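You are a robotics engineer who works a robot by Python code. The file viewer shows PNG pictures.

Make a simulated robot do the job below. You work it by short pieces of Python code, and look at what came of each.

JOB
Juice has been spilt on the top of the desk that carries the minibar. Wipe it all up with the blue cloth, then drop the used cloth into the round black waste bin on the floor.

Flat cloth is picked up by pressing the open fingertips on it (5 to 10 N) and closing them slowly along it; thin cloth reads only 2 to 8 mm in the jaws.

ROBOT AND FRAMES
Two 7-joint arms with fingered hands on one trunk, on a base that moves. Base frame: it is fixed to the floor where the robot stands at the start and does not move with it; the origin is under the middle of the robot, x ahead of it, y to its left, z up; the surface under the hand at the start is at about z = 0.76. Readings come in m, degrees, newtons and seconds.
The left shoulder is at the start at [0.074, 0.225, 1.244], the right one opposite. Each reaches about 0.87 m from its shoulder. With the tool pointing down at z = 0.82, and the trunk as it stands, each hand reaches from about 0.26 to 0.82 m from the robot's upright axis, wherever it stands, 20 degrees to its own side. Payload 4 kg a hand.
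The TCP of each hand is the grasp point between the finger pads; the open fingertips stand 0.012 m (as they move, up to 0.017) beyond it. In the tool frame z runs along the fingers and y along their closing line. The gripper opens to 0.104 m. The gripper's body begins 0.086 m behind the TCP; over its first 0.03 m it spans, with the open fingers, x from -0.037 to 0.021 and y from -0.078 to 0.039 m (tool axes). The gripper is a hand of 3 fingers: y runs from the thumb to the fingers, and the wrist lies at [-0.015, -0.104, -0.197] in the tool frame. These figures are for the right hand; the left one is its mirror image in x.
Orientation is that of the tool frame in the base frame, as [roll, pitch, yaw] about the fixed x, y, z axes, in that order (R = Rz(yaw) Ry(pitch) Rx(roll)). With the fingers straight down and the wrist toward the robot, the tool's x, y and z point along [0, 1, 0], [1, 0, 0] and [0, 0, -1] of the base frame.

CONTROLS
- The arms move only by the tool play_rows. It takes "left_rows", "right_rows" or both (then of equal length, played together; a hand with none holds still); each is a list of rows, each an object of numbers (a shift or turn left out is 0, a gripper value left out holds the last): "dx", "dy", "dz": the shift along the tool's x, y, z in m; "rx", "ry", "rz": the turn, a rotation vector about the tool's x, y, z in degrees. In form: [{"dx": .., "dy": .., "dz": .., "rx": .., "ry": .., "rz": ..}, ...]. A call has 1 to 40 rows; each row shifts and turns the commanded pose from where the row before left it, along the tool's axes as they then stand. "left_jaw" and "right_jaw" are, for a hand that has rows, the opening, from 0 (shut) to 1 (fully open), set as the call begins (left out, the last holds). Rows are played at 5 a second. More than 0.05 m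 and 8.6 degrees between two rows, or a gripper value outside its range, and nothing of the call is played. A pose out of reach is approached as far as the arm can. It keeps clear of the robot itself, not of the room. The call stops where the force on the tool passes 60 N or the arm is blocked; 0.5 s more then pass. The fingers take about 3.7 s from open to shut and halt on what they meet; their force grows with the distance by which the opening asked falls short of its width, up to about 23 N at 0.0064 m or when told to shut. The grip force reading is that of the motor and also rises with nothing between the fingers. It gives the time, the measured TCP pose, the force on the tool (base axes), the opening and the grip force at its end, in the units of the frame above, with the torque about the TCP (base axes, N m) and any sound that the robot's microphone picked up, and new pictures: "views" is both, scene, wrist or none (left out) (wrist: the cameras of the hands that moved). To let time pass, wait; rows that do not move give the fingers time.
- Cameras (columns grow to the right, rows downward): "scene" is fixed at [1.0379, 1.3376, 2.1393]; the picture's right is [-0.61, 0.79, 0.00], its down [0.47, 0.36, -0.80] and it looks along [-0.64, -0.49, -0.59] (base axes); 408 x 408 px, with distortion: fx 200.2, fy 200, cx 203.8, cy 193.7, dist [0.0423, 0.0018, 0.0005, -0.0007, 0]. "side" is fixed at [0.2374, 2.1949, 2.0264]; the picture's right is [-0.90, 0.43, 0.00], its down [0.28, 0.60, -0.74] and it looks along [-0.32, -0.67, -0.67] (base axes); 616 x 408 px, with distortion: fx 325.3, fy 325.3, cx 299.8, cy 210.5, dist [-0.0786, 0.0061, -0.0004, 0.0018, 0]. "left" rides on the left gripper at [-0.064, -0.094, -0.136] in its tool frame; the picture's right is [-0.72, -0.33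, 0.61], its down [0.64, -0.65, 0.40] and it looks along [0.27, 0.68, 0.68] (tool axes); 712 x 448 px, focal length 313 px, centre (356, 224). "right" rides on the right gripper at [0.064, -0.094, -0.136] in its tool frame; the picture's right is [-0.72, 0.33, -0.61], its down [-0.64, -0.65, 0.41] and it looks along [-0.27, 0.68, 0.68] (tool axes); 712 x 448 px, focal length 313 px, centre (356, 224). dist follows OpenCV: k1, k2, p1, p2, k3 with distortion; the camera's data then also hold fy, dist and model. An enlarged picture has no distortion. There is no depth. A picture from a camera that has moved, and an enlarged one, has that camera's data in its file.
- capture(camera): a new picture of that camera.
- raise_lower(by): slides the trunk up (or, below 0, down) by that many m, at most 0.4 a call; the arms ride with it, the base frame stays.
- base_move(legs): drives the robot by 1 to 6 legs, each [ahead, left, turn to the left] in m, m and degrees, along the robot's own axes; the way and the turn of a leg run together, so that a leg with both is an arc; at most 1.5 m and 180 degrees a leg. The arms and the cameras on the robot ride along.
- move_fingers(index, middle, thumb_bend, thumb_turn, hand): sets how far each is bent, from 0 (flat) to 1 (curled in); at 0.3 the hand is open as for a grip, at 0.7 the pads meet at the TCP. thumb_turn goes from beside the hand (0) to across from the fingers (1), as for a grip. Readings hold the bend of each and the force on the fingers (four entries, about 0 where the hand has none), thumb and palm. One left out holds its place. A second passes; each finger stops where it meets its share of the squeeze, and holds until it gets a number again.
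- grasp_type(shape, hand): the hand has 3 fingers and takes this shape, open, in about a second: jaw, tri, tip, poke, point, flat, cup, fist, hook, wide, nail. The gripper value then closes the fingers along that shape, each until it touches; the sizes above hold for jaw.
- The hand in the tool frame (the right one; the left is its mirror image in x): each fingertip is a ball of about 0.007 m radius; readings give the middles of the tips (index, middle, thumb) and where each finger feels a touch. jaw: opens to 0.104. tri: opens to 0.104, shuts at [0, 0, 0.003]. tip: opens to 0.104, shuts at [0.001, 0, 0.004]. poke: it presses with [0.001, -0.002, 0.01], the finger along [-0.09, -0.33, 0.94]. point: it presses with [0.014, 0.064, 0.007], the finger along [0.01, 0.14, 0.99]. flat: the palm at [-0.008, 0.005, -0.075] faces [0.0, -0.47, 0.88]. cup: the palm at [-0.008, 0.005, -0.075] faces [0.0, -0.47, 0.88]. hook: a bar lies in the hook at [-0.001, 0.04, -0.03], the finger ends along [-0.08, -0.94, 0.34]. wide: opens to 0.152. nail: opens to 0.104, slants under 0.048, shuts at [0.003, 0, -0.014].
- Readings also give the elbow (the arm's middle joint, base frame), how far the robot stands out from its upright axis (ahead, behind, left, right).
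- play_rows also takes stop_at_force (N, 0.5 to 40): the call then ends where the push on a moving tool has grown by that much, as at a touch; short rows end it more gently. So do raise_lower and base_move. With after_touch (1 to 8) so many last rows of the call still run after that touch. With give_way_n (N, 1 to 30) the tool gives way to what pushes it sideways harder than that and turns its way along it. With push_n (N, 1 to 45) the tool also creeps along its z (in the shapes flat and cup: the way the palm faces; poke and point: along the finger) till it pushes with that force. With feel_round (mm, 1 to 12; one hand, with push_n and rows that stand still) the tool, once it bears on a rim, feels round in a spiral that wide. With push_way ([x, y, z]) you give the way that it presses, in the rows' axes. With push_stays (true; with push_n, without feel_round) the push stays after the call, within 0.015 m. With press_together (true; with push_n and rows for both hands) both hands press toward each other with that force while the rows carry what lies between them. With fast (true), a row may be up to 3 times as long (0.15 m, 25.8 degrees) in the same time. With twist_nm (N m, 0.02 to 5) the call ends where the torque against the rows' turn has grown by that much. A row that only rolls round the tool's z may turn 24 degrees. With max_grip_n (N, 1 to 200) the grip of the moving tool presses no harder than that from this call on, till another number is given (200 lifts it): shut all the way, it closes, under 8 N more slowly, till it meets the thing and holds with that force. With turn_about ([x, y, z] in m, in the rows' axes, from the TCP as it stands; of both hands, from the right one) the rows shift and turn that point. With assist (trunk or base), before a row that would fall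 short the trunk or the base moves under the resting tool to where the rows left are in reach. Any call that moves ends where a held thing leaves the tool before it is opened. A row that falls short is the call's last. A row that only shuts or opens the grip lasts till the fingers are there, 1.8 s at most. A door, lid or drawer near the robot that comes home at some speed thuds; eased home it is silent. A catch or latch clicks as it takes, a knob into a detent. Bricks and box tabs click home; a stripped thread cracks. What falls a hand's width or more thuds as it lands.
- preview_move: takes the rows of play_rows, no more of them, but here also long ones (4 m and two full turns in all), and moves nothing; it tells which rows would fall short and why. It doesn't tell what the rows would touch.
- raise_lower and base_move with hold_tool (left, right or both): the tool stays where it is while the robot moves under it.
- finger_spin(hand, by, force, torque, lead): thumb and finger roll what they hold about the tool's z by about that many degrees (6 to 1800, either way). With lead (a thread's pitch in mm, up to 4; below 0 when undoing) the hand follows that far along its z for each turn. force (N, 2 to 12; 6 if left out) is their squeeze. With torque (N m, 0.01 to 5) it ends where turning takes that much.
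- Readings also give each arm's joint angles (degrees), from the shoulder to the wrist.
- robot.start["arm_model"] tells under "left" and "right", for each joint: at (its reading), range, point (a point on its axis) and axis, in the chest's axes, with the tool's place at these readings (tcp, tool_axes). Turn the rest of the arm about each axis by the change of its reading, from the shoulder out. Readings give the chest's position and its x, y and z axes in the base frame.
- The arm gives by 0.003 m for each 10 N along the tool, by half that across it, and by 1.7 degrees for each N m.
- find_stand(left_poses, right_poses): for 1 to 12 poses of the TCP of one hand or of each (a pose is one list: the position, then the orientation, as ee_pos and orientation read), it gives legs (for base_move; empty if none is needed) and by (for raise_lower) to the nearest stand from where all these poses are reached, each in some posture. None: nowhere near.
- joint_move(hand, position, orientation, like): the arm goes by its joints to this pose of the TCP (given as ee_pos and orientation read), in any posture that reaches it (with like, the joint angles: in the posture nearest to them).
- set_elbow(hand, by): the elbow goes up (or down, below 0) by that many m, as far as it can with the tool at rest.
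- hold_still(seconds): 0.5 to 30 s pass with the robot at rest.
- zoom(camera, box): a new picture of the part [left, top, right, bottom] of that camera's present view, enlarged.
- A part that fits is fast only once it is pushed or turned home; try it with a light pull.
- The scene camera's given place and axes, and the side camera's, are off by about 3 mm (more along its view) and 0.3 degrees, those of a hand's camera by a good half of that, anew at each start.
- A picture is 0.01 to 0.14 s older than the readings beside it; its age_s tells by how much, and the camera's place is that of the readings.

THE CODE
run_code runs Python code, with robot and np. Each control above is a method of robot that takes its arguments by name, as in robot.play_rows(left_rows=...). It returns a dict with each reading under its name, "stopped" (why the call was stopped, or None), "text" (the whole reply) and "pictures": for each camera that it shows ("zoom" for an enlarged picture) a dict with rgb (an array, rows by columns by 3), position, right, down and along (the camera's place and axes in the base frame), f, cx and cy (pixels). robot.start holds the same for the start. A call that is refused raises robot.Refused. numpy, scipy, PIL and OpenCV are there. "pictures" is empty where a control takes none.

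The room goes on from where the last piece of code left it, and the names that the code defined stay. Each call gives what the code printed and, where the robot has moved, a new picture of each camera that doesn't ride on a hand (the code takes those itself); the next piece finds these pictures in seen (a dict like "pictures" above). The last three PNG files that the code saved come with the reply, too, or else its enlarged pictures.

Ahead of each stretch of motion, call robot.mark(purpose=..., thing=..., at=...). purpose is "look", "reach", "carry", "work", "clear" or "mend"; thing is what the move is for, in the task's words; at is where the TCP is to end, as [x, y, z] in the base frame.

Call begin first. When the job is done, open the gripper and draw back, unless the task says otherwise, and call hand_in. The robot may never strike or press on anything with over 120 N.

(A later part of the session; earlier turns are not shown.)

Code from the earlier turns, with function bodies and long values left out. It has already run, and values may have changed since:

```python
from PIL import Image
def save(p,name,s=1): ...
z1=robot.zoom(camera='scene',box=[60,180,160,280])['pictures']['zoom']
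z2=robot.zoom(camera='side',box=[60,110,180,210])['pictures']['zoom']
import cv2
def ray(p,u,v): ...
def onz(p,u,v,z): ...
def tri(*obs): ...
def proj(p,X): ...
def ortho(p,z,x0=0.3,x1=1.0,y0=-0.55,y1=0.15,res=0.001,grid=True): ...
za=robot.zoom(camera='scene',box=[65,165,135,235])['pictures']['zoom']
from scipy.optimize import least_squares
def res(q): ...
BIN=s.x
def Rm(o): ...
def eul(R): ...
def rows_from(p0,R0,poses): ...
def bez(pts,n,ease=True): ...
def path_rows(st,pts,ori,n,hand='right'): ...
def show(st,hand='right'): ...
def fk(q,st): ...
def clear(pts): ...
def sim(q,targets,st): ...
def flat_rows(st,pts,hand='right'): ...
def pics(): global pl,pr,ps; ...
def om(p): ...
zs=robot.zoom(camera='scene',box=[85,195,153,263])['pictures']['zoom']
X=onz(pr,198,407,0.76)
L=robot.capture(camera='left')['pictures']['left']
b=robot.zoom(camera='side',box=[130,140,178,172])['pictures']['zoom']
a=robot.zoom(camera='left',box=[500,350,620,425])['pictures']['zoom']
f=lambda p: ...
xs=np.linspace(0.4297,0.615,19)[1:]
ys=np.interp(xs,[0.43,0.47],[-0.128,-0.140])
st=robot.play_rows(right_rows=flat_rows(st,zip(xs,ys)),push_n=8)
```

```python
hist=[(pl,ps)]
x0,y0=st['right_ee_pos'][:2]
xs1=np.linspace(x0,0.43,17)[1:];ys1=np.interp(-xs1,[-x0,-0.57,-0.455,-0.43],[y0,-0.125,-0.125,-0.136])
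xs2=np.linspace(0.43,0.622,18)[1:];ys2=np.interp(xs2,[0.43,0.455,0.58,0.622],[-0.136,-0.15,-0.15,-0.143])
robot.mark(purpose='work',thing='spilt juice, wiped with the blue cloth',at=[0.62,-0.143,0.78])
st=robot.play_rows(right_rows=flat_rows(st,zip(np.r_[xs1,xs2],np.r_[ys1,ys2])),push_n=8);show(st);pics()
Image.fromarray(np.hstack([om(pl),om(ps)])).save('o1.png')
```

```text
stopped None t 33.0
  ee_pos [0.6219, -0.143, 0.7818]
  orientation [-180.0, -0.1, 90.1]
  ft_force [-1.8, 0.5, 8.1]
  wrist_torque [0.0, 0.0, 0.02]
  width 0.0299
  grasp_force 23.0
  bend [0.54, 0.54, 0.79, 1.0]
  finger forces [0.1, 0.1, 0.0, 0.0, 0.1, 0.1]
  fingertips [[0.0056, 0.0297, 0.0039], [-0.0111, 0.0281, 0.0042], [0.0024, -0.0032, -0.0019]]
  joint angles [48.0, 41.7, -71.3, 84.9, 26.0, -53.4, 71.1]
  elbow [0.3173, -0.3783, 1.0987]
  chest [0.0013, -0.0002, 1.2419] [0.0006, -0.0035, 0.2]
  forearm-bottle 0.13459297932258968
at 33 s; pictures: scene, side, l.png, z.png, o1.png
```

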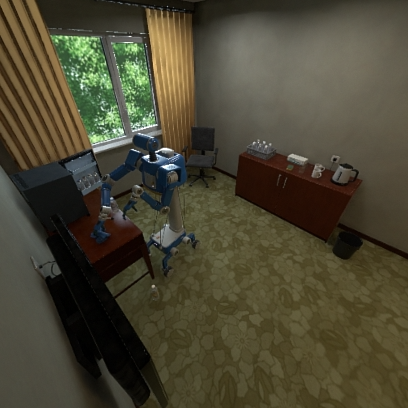

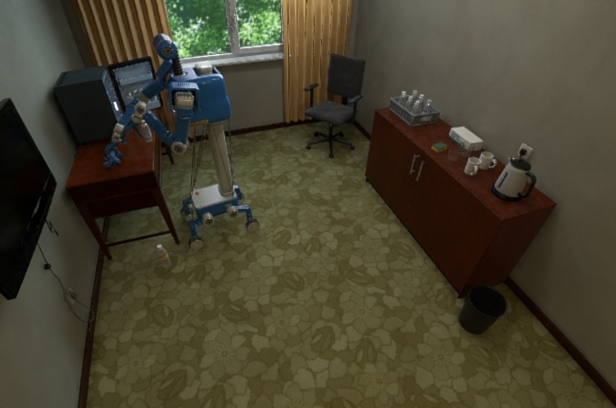

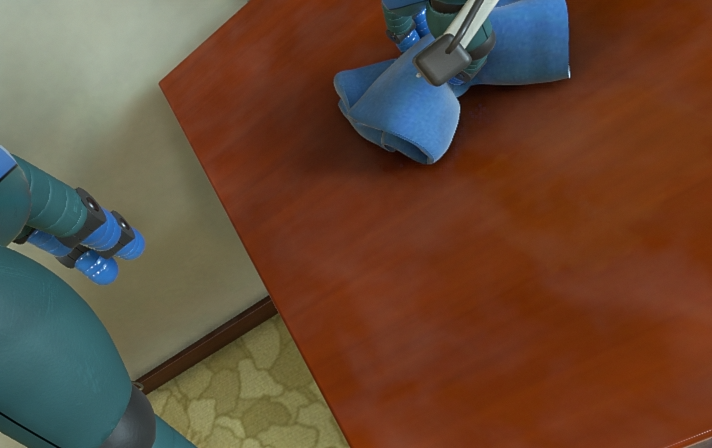

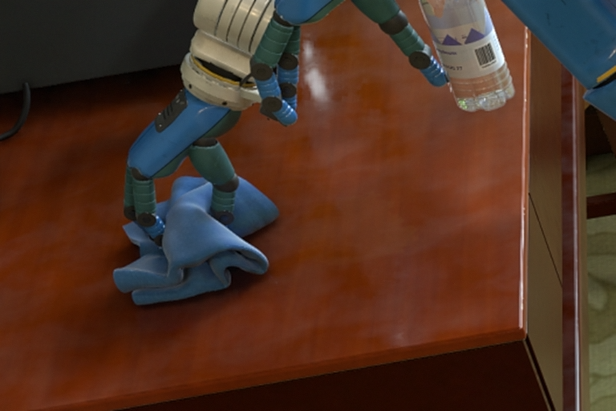

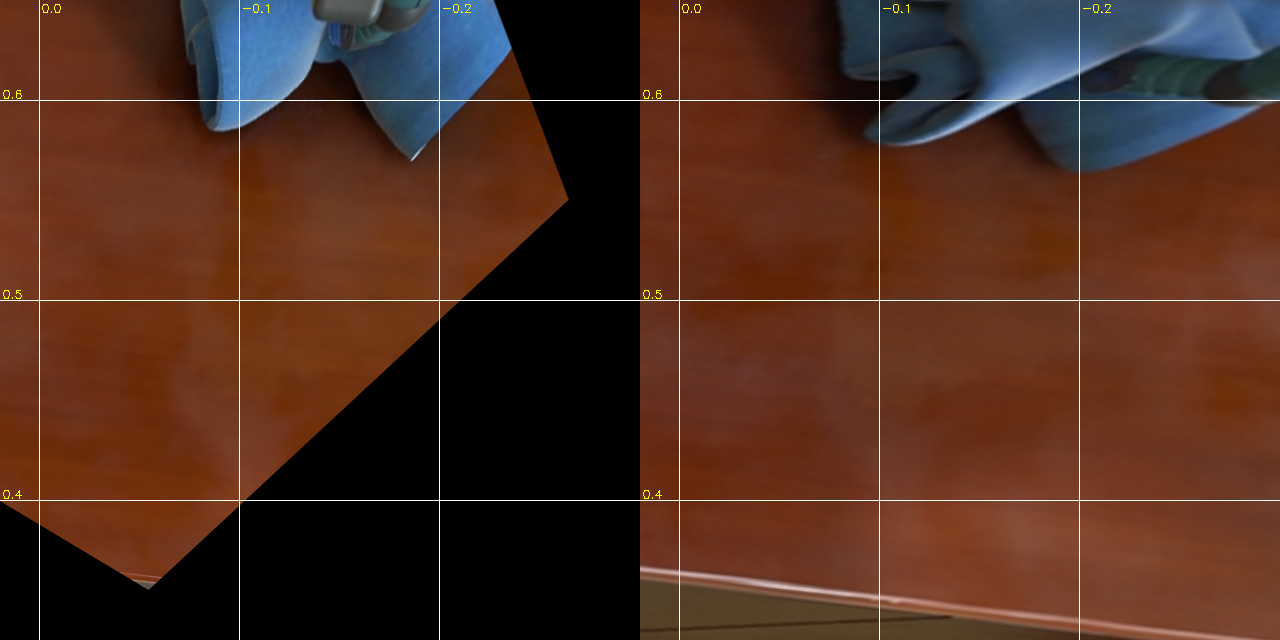

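```python
def film(p,gain=12):
    im=cv2.GaussianBlur(ortho(p,0.76,0.33,0.65,-0.3,0.02,0.001,grid=False).astype('f4'),(0,0),1.0)
    xs=np.arange(0.65,0.33,-0.001)[:im.shape[0]];ys=np.arange(0.02,-0.3,-0.001)[:im.shape[1]]
    X,Y=np.meshgrid(xs,ys,indexing='ij')
    wood=(im[...,0]>im[...,2]*1.6)&(im[...,0]>40)&(X>0.385)
    m=wood&~((X>0.42)&(X<0.59)&(Y<-0.05)&(Y>-0.23))
    A=np.stack([im[...,0],im[...,2],np.ones_like(X)],-1)
    c=np.linalg.lstsq(A[m],im[...,1][m],rcond=None)[0]
    d=im[...,1]-A@c
    core=(X>0.48)&(X<0.53)&(Y<-0.1)&(Y>-0.18)&wood
    print('core',d[core].mean().round(2),'sd clean',d[m].std().round(2))
    return np.clip(80+gain*d,0,255).astype('u1')
hist.append((pl,ps))
Image.fromarray(np.vstack([np.hstack([film(h[k]) for h in hist]) for k in (0,1)])).resize((1100,1100)).save('o1.png')
save(pr,'r.png')
```

```text
core 7.08 sd clean 1.05
core 4.37 sd clean 1.15
core 6.24 sd clean 1.52
core 3.17 sd clean 1.52
at 33 s; pictures: o1.png, r.png
```

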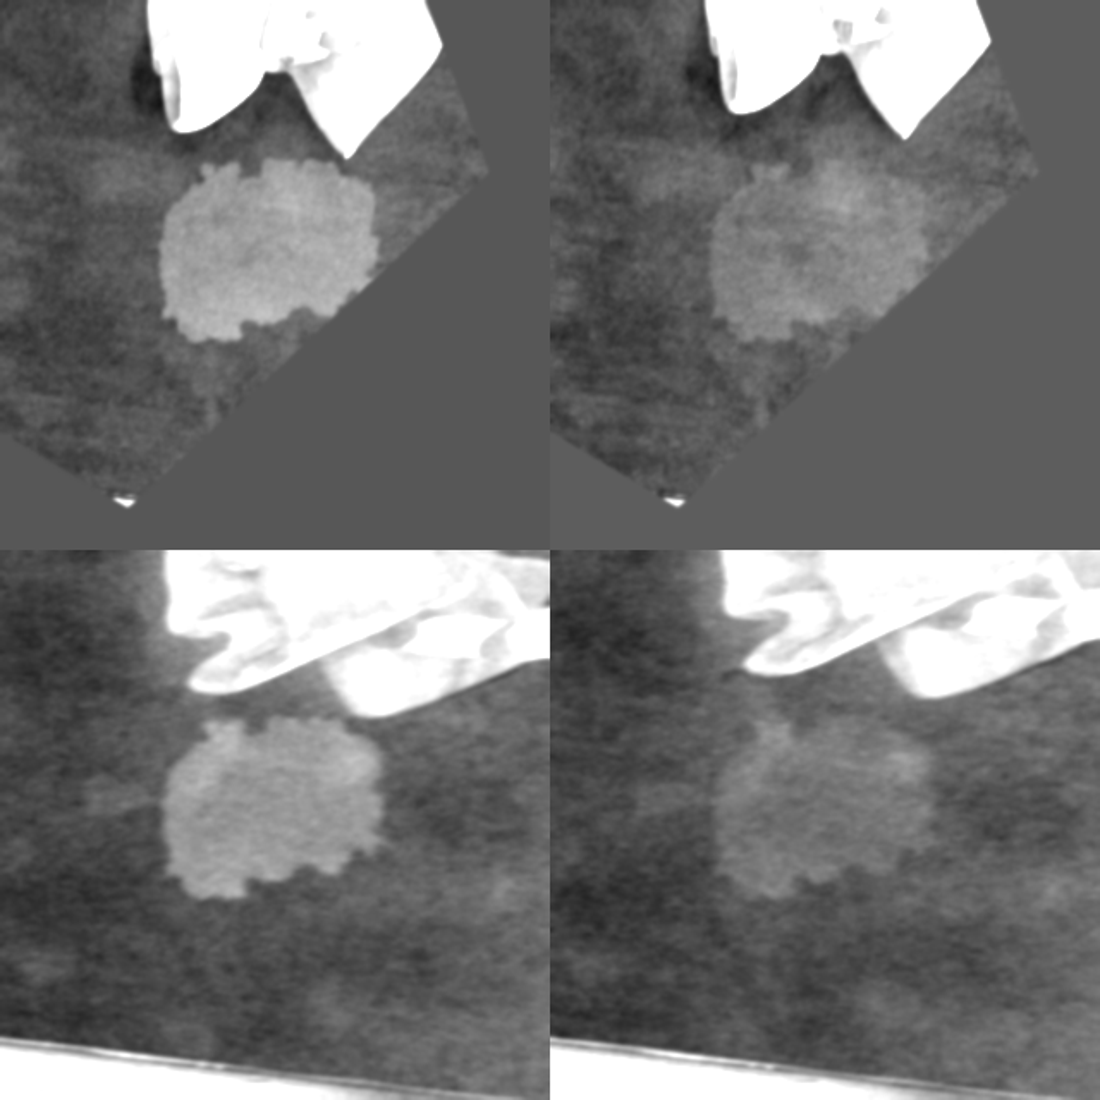

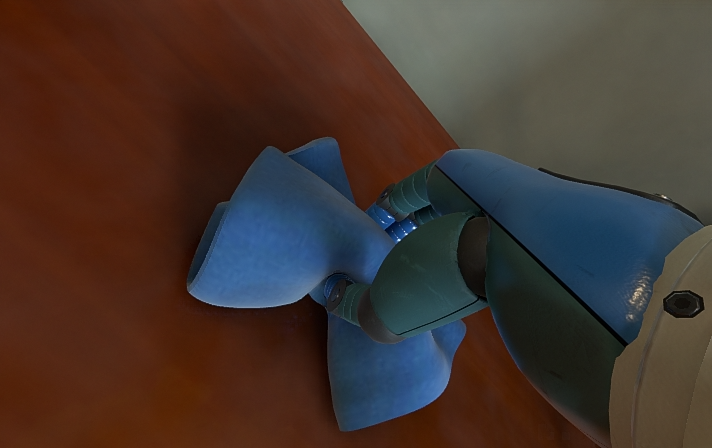

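```python
x0,y0=st['right_ee_pos'][:2]
xs1=np.linspace(x0,0.43,21)[1:];ys1=np.interp(-xs1,[-x0,-0.57,-0.455,-0.43],[y0,-0.125,-0.125,-0.136])
xs2=np.linspace(0.43,0.622,21)[1:];ys2=np.interp(xs2,[0.43,0.455,0.58,0.622],[-0.136,-0.148,-0.148,-0.143])
st=robot.play_rows(right_rows=flat_rows(st,zip(np.r_[xs1,xs2],np.r_[ys1,ys2])),push_n=9);show(st);pics()
hist.append((pl,ps))
Image.fromarray(np.vstack([np.hstack([film(h[k]) for h in hist[-2:]]) for k in (0,1)])).resize((1100,1100)).save('o1.png')
```

```text
stopped None t 41.4
  ee_pos [0.6223, -0.143, 0.7816]
  orientation [179.9, -0.2, 90.1]
  ft_force [-3.1, -0.6, 8.6]
  wrist_torque [-0.04, -0.03, 0.03]
  width 0.0295
  grasp_force 23.1
  bend [0.53, 0.54, 0.79, 1.0]
  finger forces [0.0, 0.0, 0.0, 0.0, 0.0, 0.0]
  fingertips [[0.0056, 0.0297, 0.0039], [-0.0111, 0.0281, 0.0042], [0.0024, -0.0032, -0.0019]]
  joint angles [44.6, 40.3, -66.1, 84.7, 24.5, -54.8, 67.2]
  elbow [0.3042, -0.3786, 1.078]
  chest [0.001, -0.0001, 1.2419] [0.0006, -0.0035, 0.2]
  forearm-bottle 0.12016518532937083
core 4.37 sd clean 1.15
core 2.55 sd clean 1.09
core 3.17 sd clean 1.52
core 1.38 sd clean 1.51
at 41 s; pictures: scene, side, l.png, z.png, o1.png
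```

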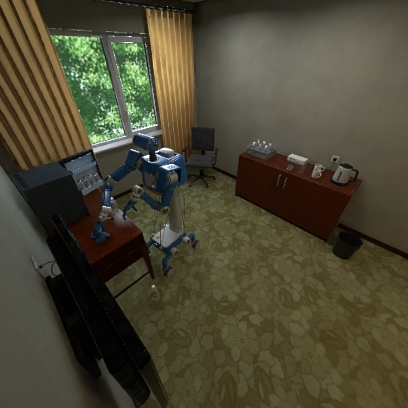

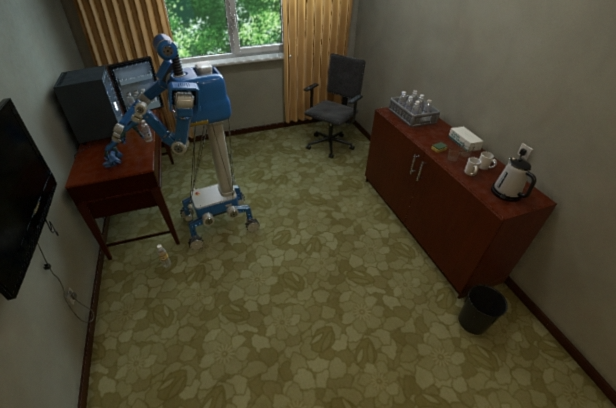

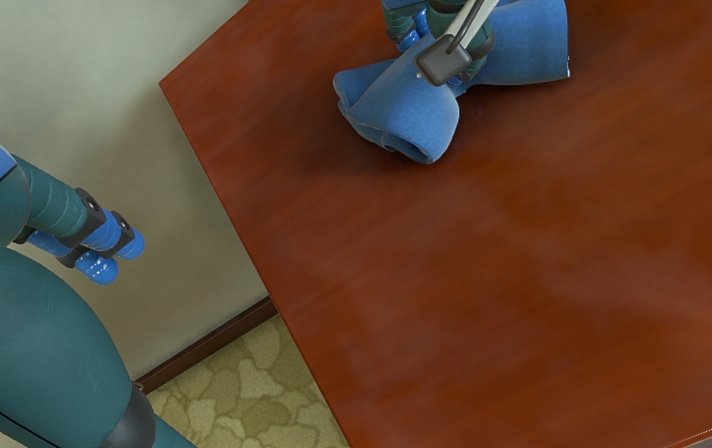

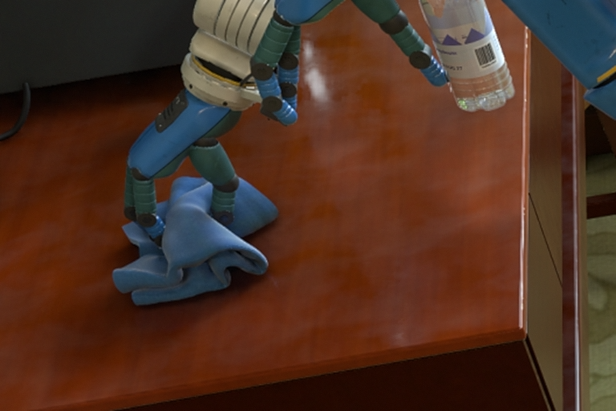

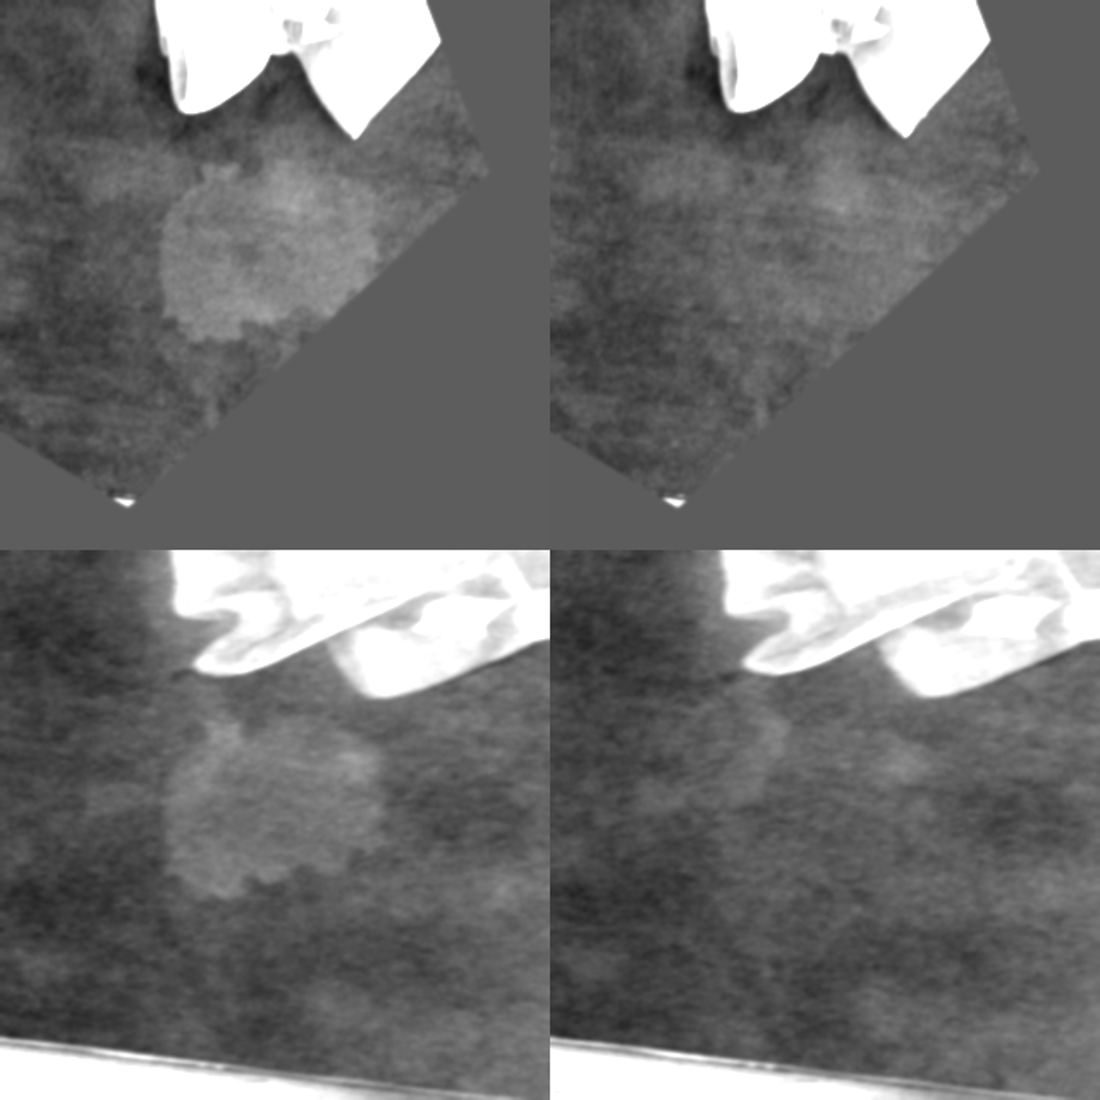

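```python
C=[0.59,-0.143,0.95]
robot.mark(purpose='carry',thing='used blue cloth',at=C)
st=robot.play_rows(right_rows=path_rows(st,[[0.622,-0.143,0.88],C],[180,0,90],8));show(st)
pr=robot.capture(camera='right')['pictures']['right'];save(pr,'r.png')
ps=robot.zoom(camera='side',box=[62,120,172,193])['pictures']['zoom'];save(ps,'z.png',1.6)
zs=robot.zoom(camera='scene',box=[72,190,147,265])['pictures']['zoom'];save(zs,'o3.png',2)
```

```text
stopped None t 43.6
  ee_pos [0.591, -0.1453, 0.9451]
  orientation [-179.7, -0.2, 90.1]
  ft_force [-0.4, -0.3, -0.4]
  wrist_torque [0.03, 0.09, 0.02]
  width 0.0293
  grasp_force 22.9
  bend [0.53, 0.54, 0.79, 1.0]
  finger forces [0.0, 0.1, 0.1, 0.0, 0.1, 0.0]
  fingertips [[0.0056, 0.0297, 0.0039], [-0.0111, 0.0281, 0.0042], [0.0024, -0.0032, -0.0019]]
  joint angles [51.6, 53.2, -57.8, 109.7, 37.8, -74.3, 66.8]
  elbow [0.3086, -0.4288, 1.1518]
  chest [0.003, -0.0002, 1.2434] [0.0006, -0.0035, 0.2]
  forearm-bottle 0.21892475017675456
at 44 s; pictures: scene, side, r.png, z.png, o3.png
```

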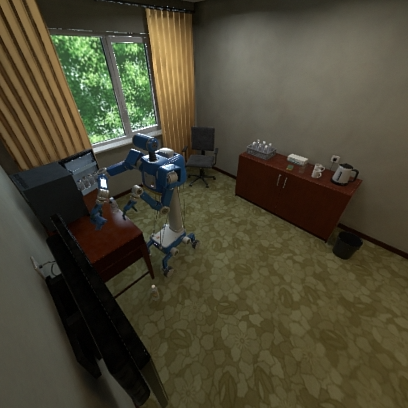

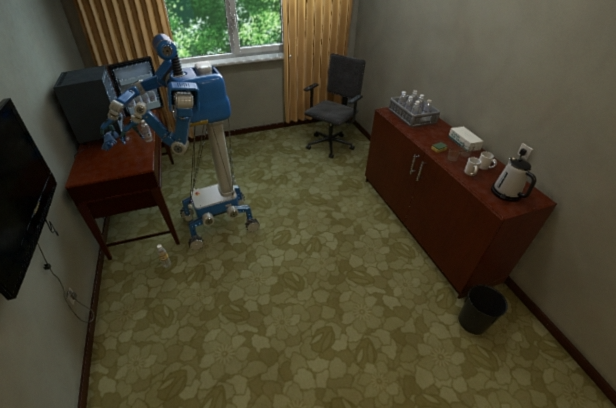

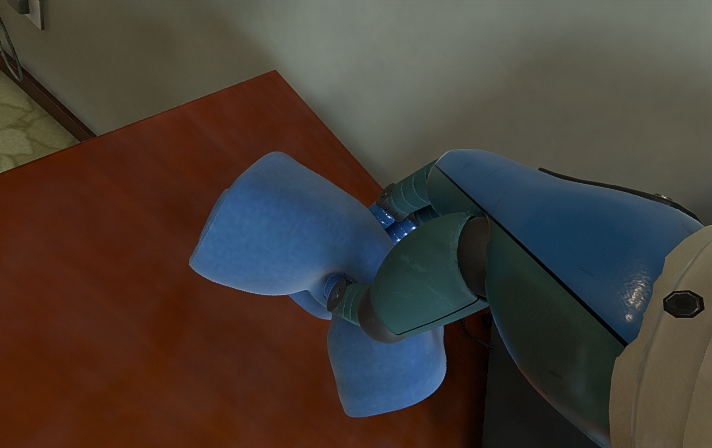

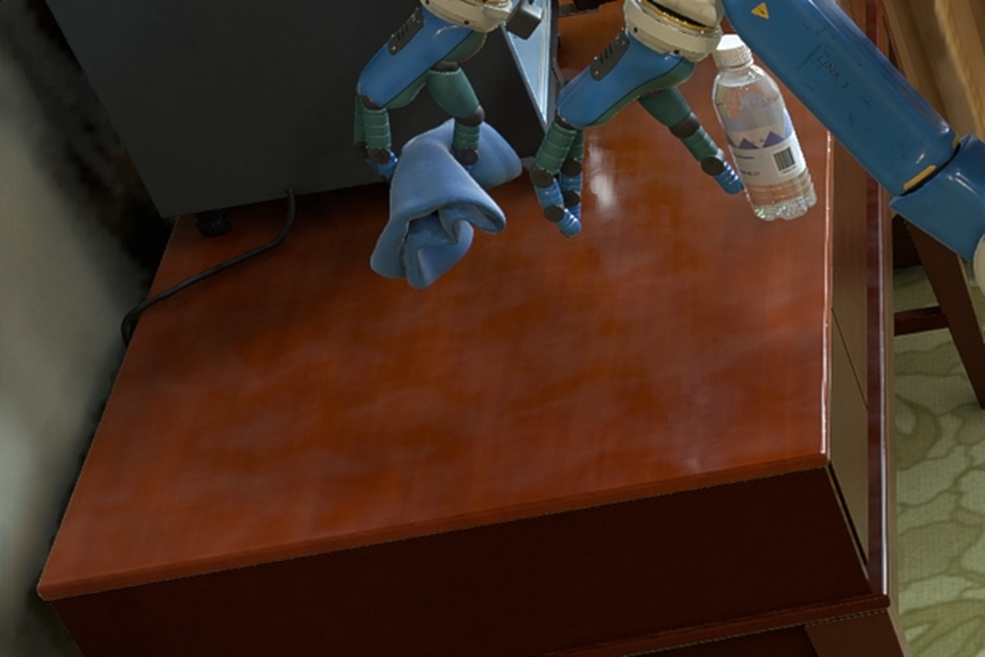

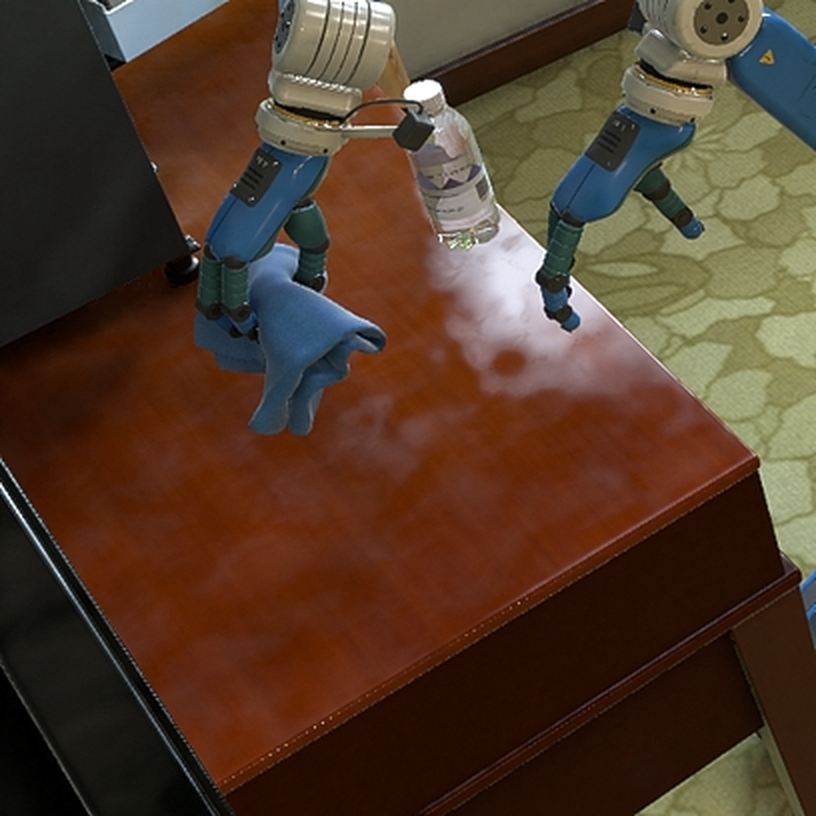

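```python
pl=robot.zoom(camera='left',box=[440,60,712,260])['pictures']['zoom'];save(pl,'l.png')
ps2=robot.zoom(camera='side',box=[90,130,165,180])['pictures']['zoom']
Image.fromarray(np.hstack([film(pl),film(ps2),film(zs)])).resize((1350,450)).save('o1.png')
save(robot.zoom(camera='scene',box=[130,150,408,408])['pictures']['zoom'],'o2.png',2)
print(robot.find_stand(right_poses=[[BIN[0],BIN[1],0.34,180,0,250-360]])['text'])
```

```text
core 2.29 sd clean 0.96
core 1.16 sd clean 1.43
core 1.55 sd clean 1.82
legs: [[-1.05, 1.2, 0.0], [0.0, 0.0, 90.0]]
by: -0.6
at 44 s; pictures: scene, side, l.png, o1.png, o2.png
```

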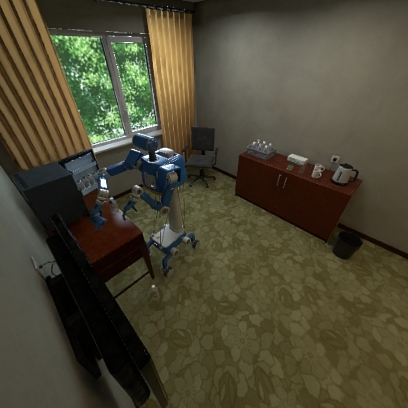

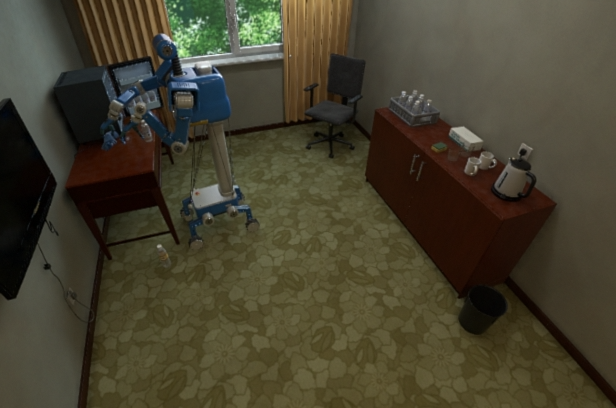

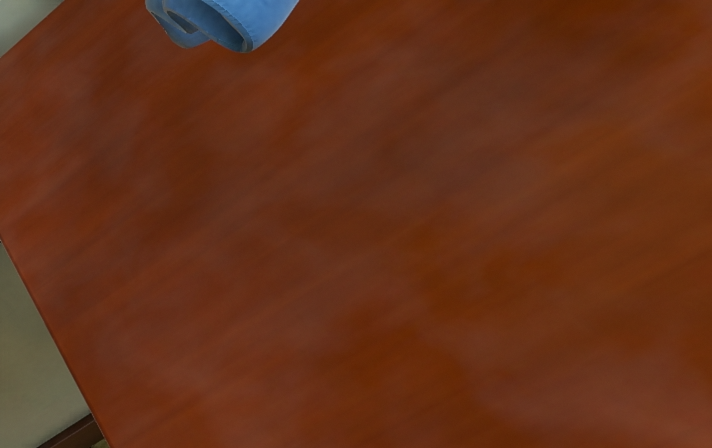

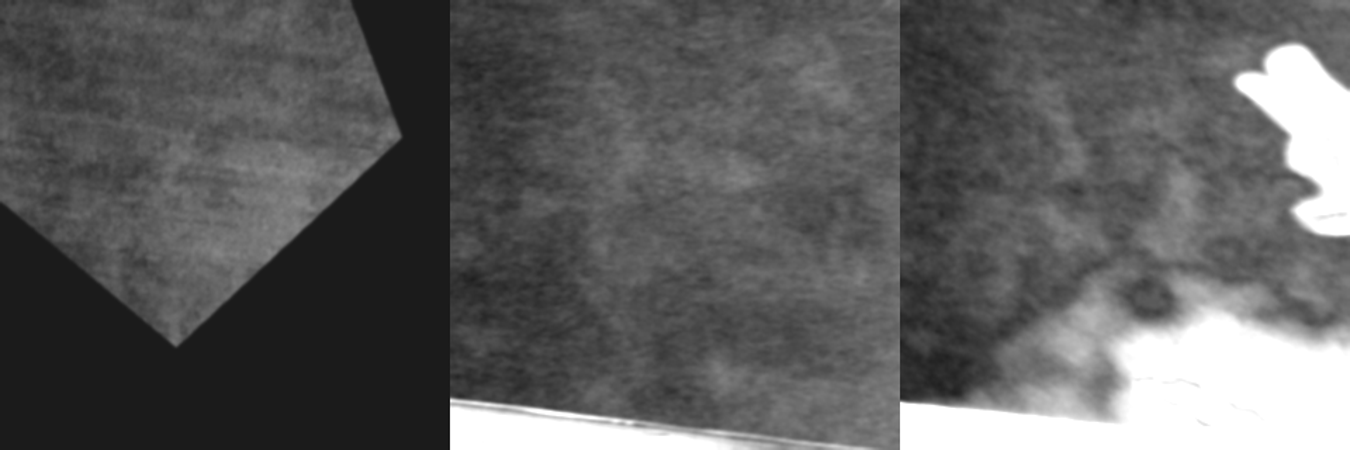

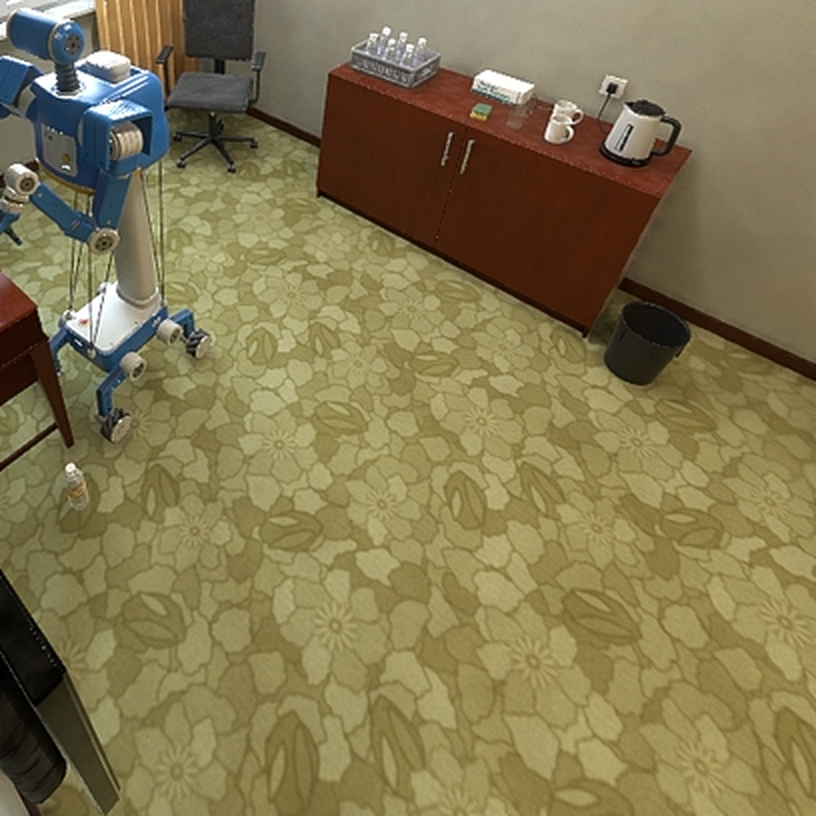

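```python
robot.mark(purpose='carry',thing='used blue cloth to the round black waste bin',at=[float(BIN[0]),float(BIN[1]),0.33])
st=robot.base_move(legs=[[-0.3,0.15,0],[0.216,0.627,80]]);show(st);print(st['stands out'])
save(robot.capture(camera='right')['pictures']['right'],'r.png')
```

```text
stopped None t 49.8
  ee_pos [-0.2614, 1.277, 0.9442]
  orientation [-180.0, 0.2, 169.3]
  ft_force [-0.5, 0.2, 0.4]
  wrist_torque [-0.11, 0.04, -0.16]
  width 0.0244
  grasp_force 22.8
  bend [0.54, 0.57, 0.77, 0.97]
  finger forces [0.0, 0.1, 0.0, 0.0, 0.1, 0.1]
  fingertips [[0.0054, 0.0279, 0.0036], [-0.0112, 0.024, 0.0037], [0.0105, -0.0012, -0.0019]]
  joint angles [51.7, 53.0, -57.9, 109.7, 37.4, -74.8, 67.1]
  elbow [-0.0338, 0.9521, 1.1459]
  chest [-0.5092, 0.7253, 1.2432] [-0.5131, 0.7221, 79.8]
  forearm-bottle 1.364801619283916
[0.652, 0.328, 0.302, 0.501]
at 50 s; pictures: scene, side, r.png
```

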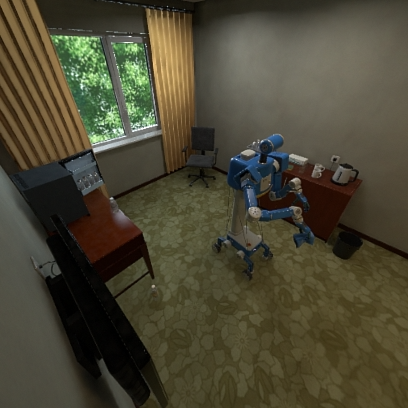

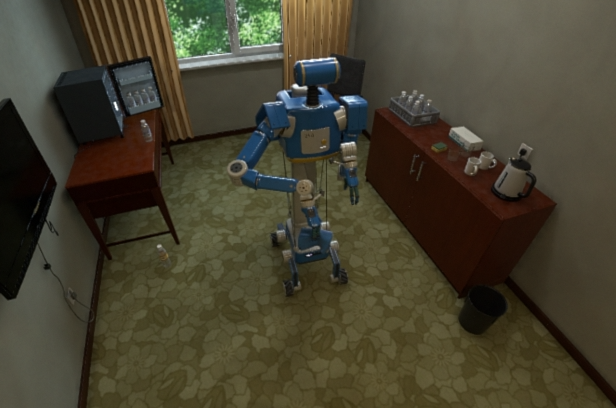

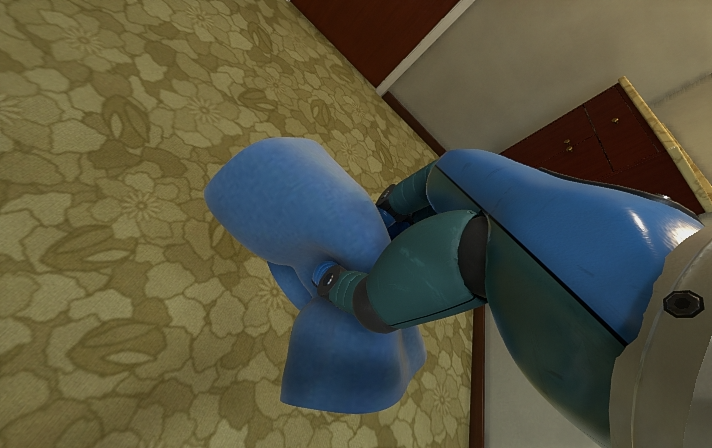

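```python
save(robot.zoom(camera='scene',box=[268,200,336,268])['pictures']['zoom'],'o1.png',2)
save(robot.zoom(camera='side',box=[260,185,362,253])['pictures']['zoom'],'o2.png',1.5)
save(robot.zoom(camera='side',box=[62,100,200,192])['pictures']['zoom'],'o3.png',1.6)
```

```text
at 50 s; pictures: o1.png, o2.png, o3.png
```

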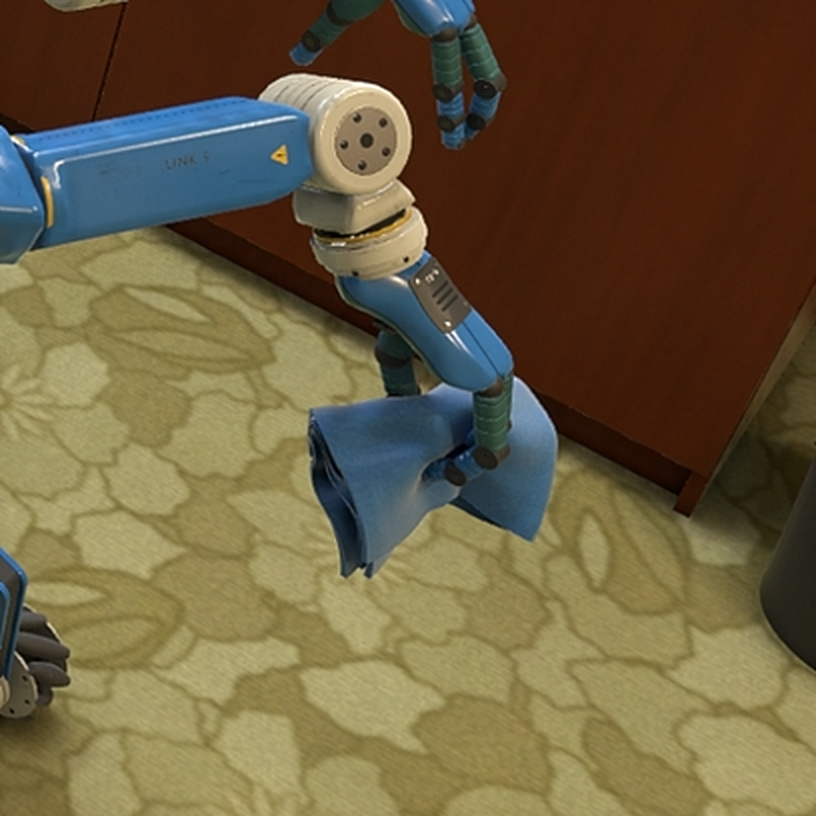

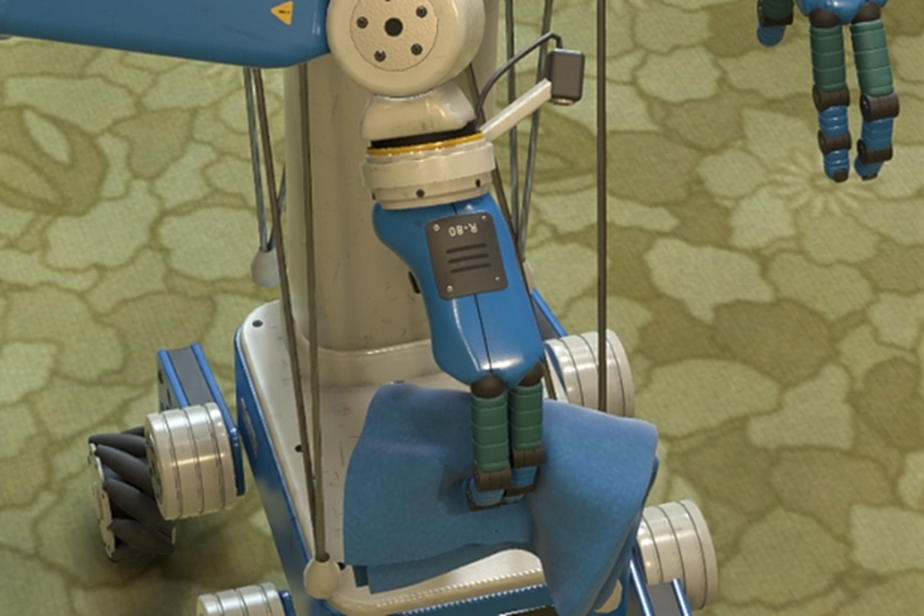

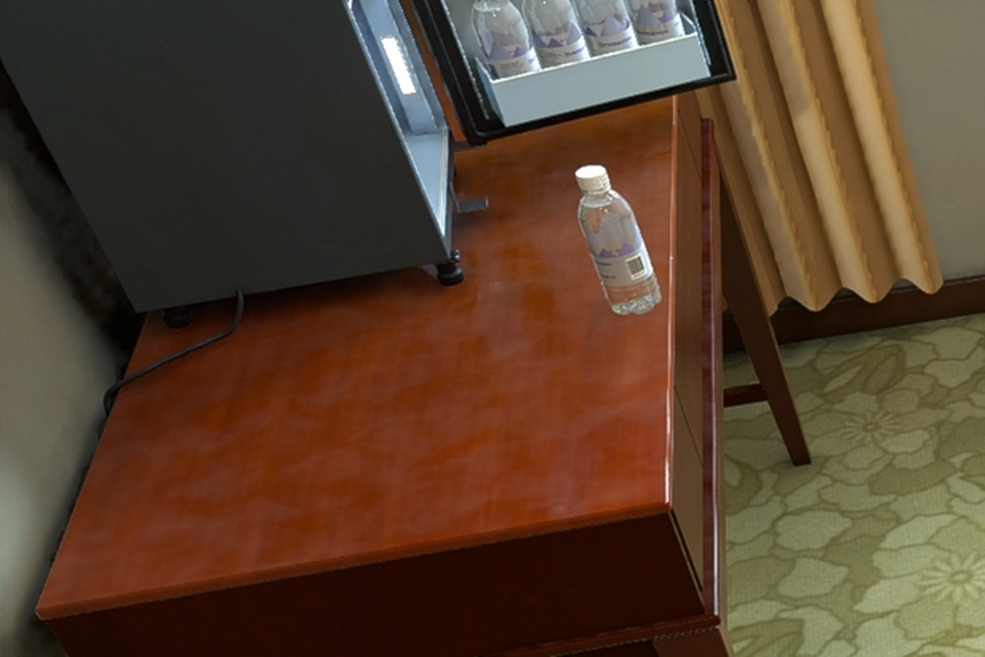

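```python
pr=robot.capture(camera='right')['pictures']['right']
w1=onz(pr,380,95,0);w2=onz(pr,470,400,0);print('far walls',w1,w2)
assert w1[1]>2.2 and (w2[1]>2.2 or w2[0]>0.5)
def arc(st,x,y,h):
    x0,y0,h0=st['robot x, y, heading'];dh=np.radians(h-h0);a=-(np.radians(h0)+dh/2)
    d=np.array([[np.cos(a),-np.sin(a)],[np.sin(a),np.cos(a)]])@[x-x0,y-y0]/np.sinc(dh/2/np.pi)
    return [float(d[0]),float(d[1]),float(h-h0)]
leg=arc(st,-0.70,1.33,160);print(leg)
st=robot.base_move(legs=[leg]);show(st);print(st['stands out'],st['left_ee_pos'],st['trunk travel left (down, up)'])
pr=robot.capture(camera='right')['pictures']['right'];save(pr,'r.png')
pl=robot.capture(camera='left')['pictures']['left'];save(pl,'l.png')
```

```text
far walls [0.2099 3.377  0.    ] [1.1737 1.6105 0.    ]
[0.6738325442804445, -0.15321289573177976, 80.2]
stopped None t 54.3
  ee_pos [-1.2021, 1.6732, 0.9435]
  orientation [-179.8, 0.2, -110.6]
  ft_force [-0.3, -0.6, -1.1]
  wrist_torque [-0.01, -0.04, -0.16]
  width 0.0214
  grasp_force 22.7
  bend [0.54, 0.6, 0.77, 0.95]
  finger forces [0.0, 0.1, 0.0, 0.0, 0.1, 0.0]
  fingertips [[0.0027, 0.0272, 0.0038], [-0.0114, 0.0199, 0.0045], [0.0147, 0.0027, -0.0024]]
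  joint angles [51.7, 52.9, -57.9, 109.7, 37.3, -74.8, 67.2]
  elbow [-0.8429, 1.8428, 1.1478]
  chest [-0.7009, 1.3346, 1.2431] [-0.6952, 1.3317, 159.8]
  forearm-bottle 2.474542705669801
[0.65, 0.334, 0.305, 0.5] [-1.1342, 1.4019, 1.0029] [-0.659, 0.281]
at 54 s; pictures: scene, side, r.png, l.png
```

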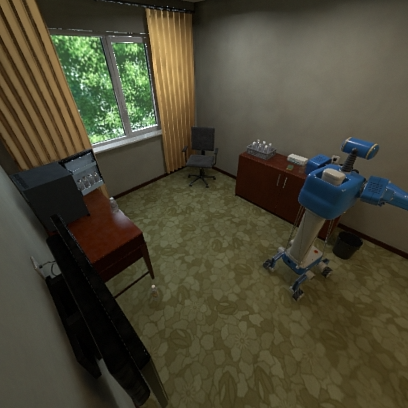

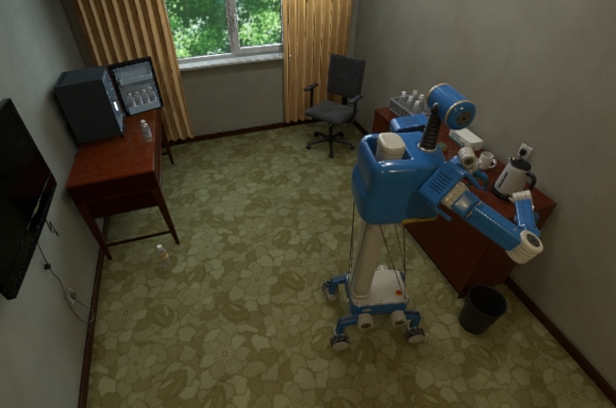

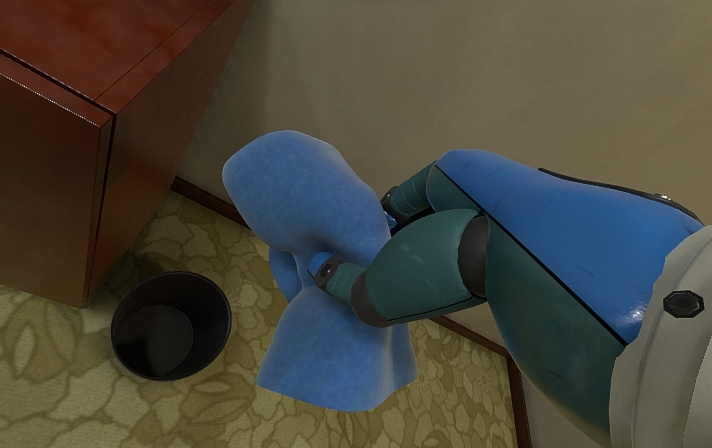

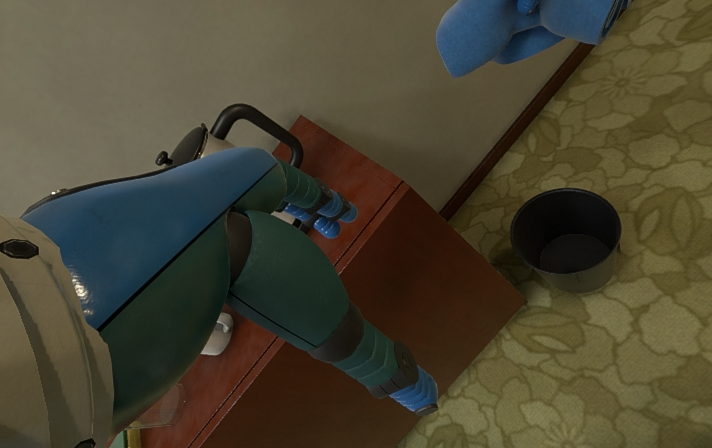

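```python
for p,pts in ((pr,[(111,335),(125,296),(180,271),(222,288),(232,315),(210,365),(160,381),(122,365)]),(pl,[(511,232),(525,202),(570,188),(610,203),(622,228),(603,262),(562,274),(524,261)])):
    P=np.array([onz(p,u,v,BIN[2])[:2] for u,v in pts])
    s=least_squares(lambda q:np.linalg.norm(P-q[:2],axis=1)-q[2],[-1.3,1.7,0.12]);print(s.x)
print('cab top corner',tri((pr,113,117),(pl,409,187)))
Rt=Rm(st['right_orientation']);pt=np.array(st['right_ee_pos'])
for u,v in [(223,172),(280,131),(257,385),(360,411),(416,378)]:
    print((u,v),[Rt.T@(onz(pr,u,v,pt[2]-d)-pt) for d in (-0.02,0.02)])
T=[-1.298,1.703,0.73]
rows=path_rows(st,[[-1.29,1.70,0.93],[-1.298,1.703,0.86],T],[180,0,-110.6],9)
print(robot.preview_move(right_rows=rows)['text'])
```

```text
[-1.3101  1.693   0.1181]
[-1.31    1.695   0.1177]
cab top corner (array([-1.3549,  1.5122,  0.7888]), [0.004982995155846637, 0.004982995155846534])
(223, 172) [array([ 0.0833, -0.0077, -0.0203]), array([0.0899, 0.0222, 0.0196])]
(280, 131) [array([ 0.0801,  0.0358, -0.0204]), array([0.0855, 0.0808, 0.0194])]
(257, 385) [array([ 0.0248, -0.0678, -0.0198]), array([ 0.011 , -0.0587,  0.0202])]
(360, 411) [array([-0.0193, -0.0562, -0.0197]), array([-0.0483, -0.0431,  0.0203])]
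(416, 378) [array([-0.0454, -0.0293, -0.0197]), array([-0.0835, -0.0068,  0.0203])]
every row is in reach
right fingertips at the last pose, as now bent (base frame): [[-1.324, 1.709, 0.727], [-1.312, 1.721, 0.727], [-1.305, 1.689, 0.733]]
at 54 s; pictures: scene, side
```

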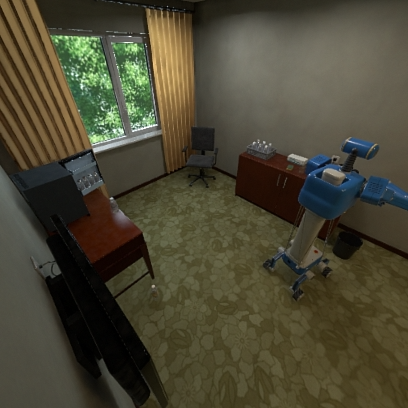

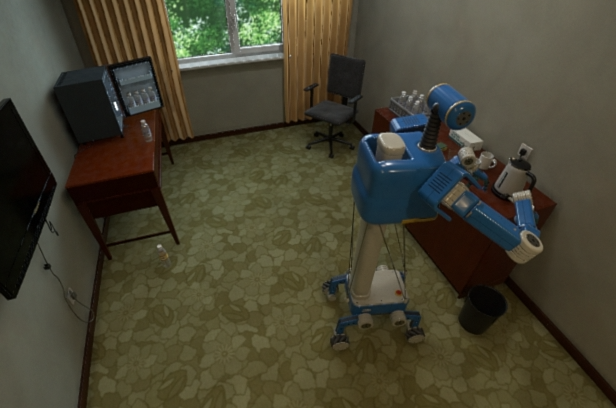

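```python
T=[-1.298,1.696,0.73]
robot.mark(purpose='carry',thing='used blue cloth to the round black waste bin',at=[-1.298,1.696,0.33])
st=robot.play_rows(right_rows=path_rows(st,[[-1.29,1.694,0.93],[-1.298,1.696,0.86],T],[180,0,-110.6],10));show(st)
if st['stopped'] is None and np.linalg.norm(np.array(st['right_ee_pos'])-T)<0.015:
    st=robot.raise_lower(by=-0.4);show(st)
pr=robot.capture(camera='right')['pictures']['right'];save(pr,'r.png')
pl=robot.capture(camera='left')['pictures']['left'];save(pl,'l.png')
save(robot.zoom(camera='side',box=[425,255,545,335])['pictures']['zoom'],'z.png',1.4)
```

```text
stopped None t 56.6
  ee_pos [-1.2976, 1.6962, 0.7321]
  orientation [-179.8, 0.2, -110.5]
  ft_force [0.7, -0.5, -0.8]
  wrist_torque [0.01, -0.02, -0.16]
  width 0.0215
  grasp_force 22.9
  bend [0.54, 0.6, 0.77, 0.95]
  finger forces [0.0, 0.0, 0.0, 0.1, 0.1, 0.1]
  fingertips [[0.0027, 0.0272, 0.0038], [-0.0114, 0.0199, 0.0045], [0.0147, 0.0027, -0.0024]]
  joint angles [48.6, 25.6, -64.6, 54.7, 28.0, -42.5, 56.8]
  elbow [-0.9049, 1.7326, 1.0628]
  chest [-0.7, 1.3342, 1.2424] [-0.6952, 1.3317, 159.8]
  forearm-bottle 2.428646374011663
stopped None t 62.0
  ee_pos [-1.2969, 1.6961, 0.3317]
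  orientation [-179.9, 0.3, -110.6]
  ft_force [1.2, -0.6, -1.5]
  wrist_torque [-0.01, -0.07, -0.16]
  width 0.0215
  grasp_force 22.5
  bend [0.54, 0.6, 0.77, 0.95]
  finger forces [0.0, 0.1, 0.0, 0.0, 0.0, 0.0]
  fingertips [[0.0027, 0.0272, 0.0038], [-0.0114, 0.0199, 0.0045], [0.0147, 0.0027, -0.0024]]
  joint angles [49.3, 26.0, -66.1, 54.8, 28.6, -42.2, 57.8]
  elbow [-0.9081, 1.7298, 0.6676]
  chest [-0.6995, 1.3323, 0.8418] [-0.6952, 1.3317, 159.8]
  forearm-bottle 2.438454102500189
at 62 s; pictures: scene, side, r.png, l.png, z.png
```

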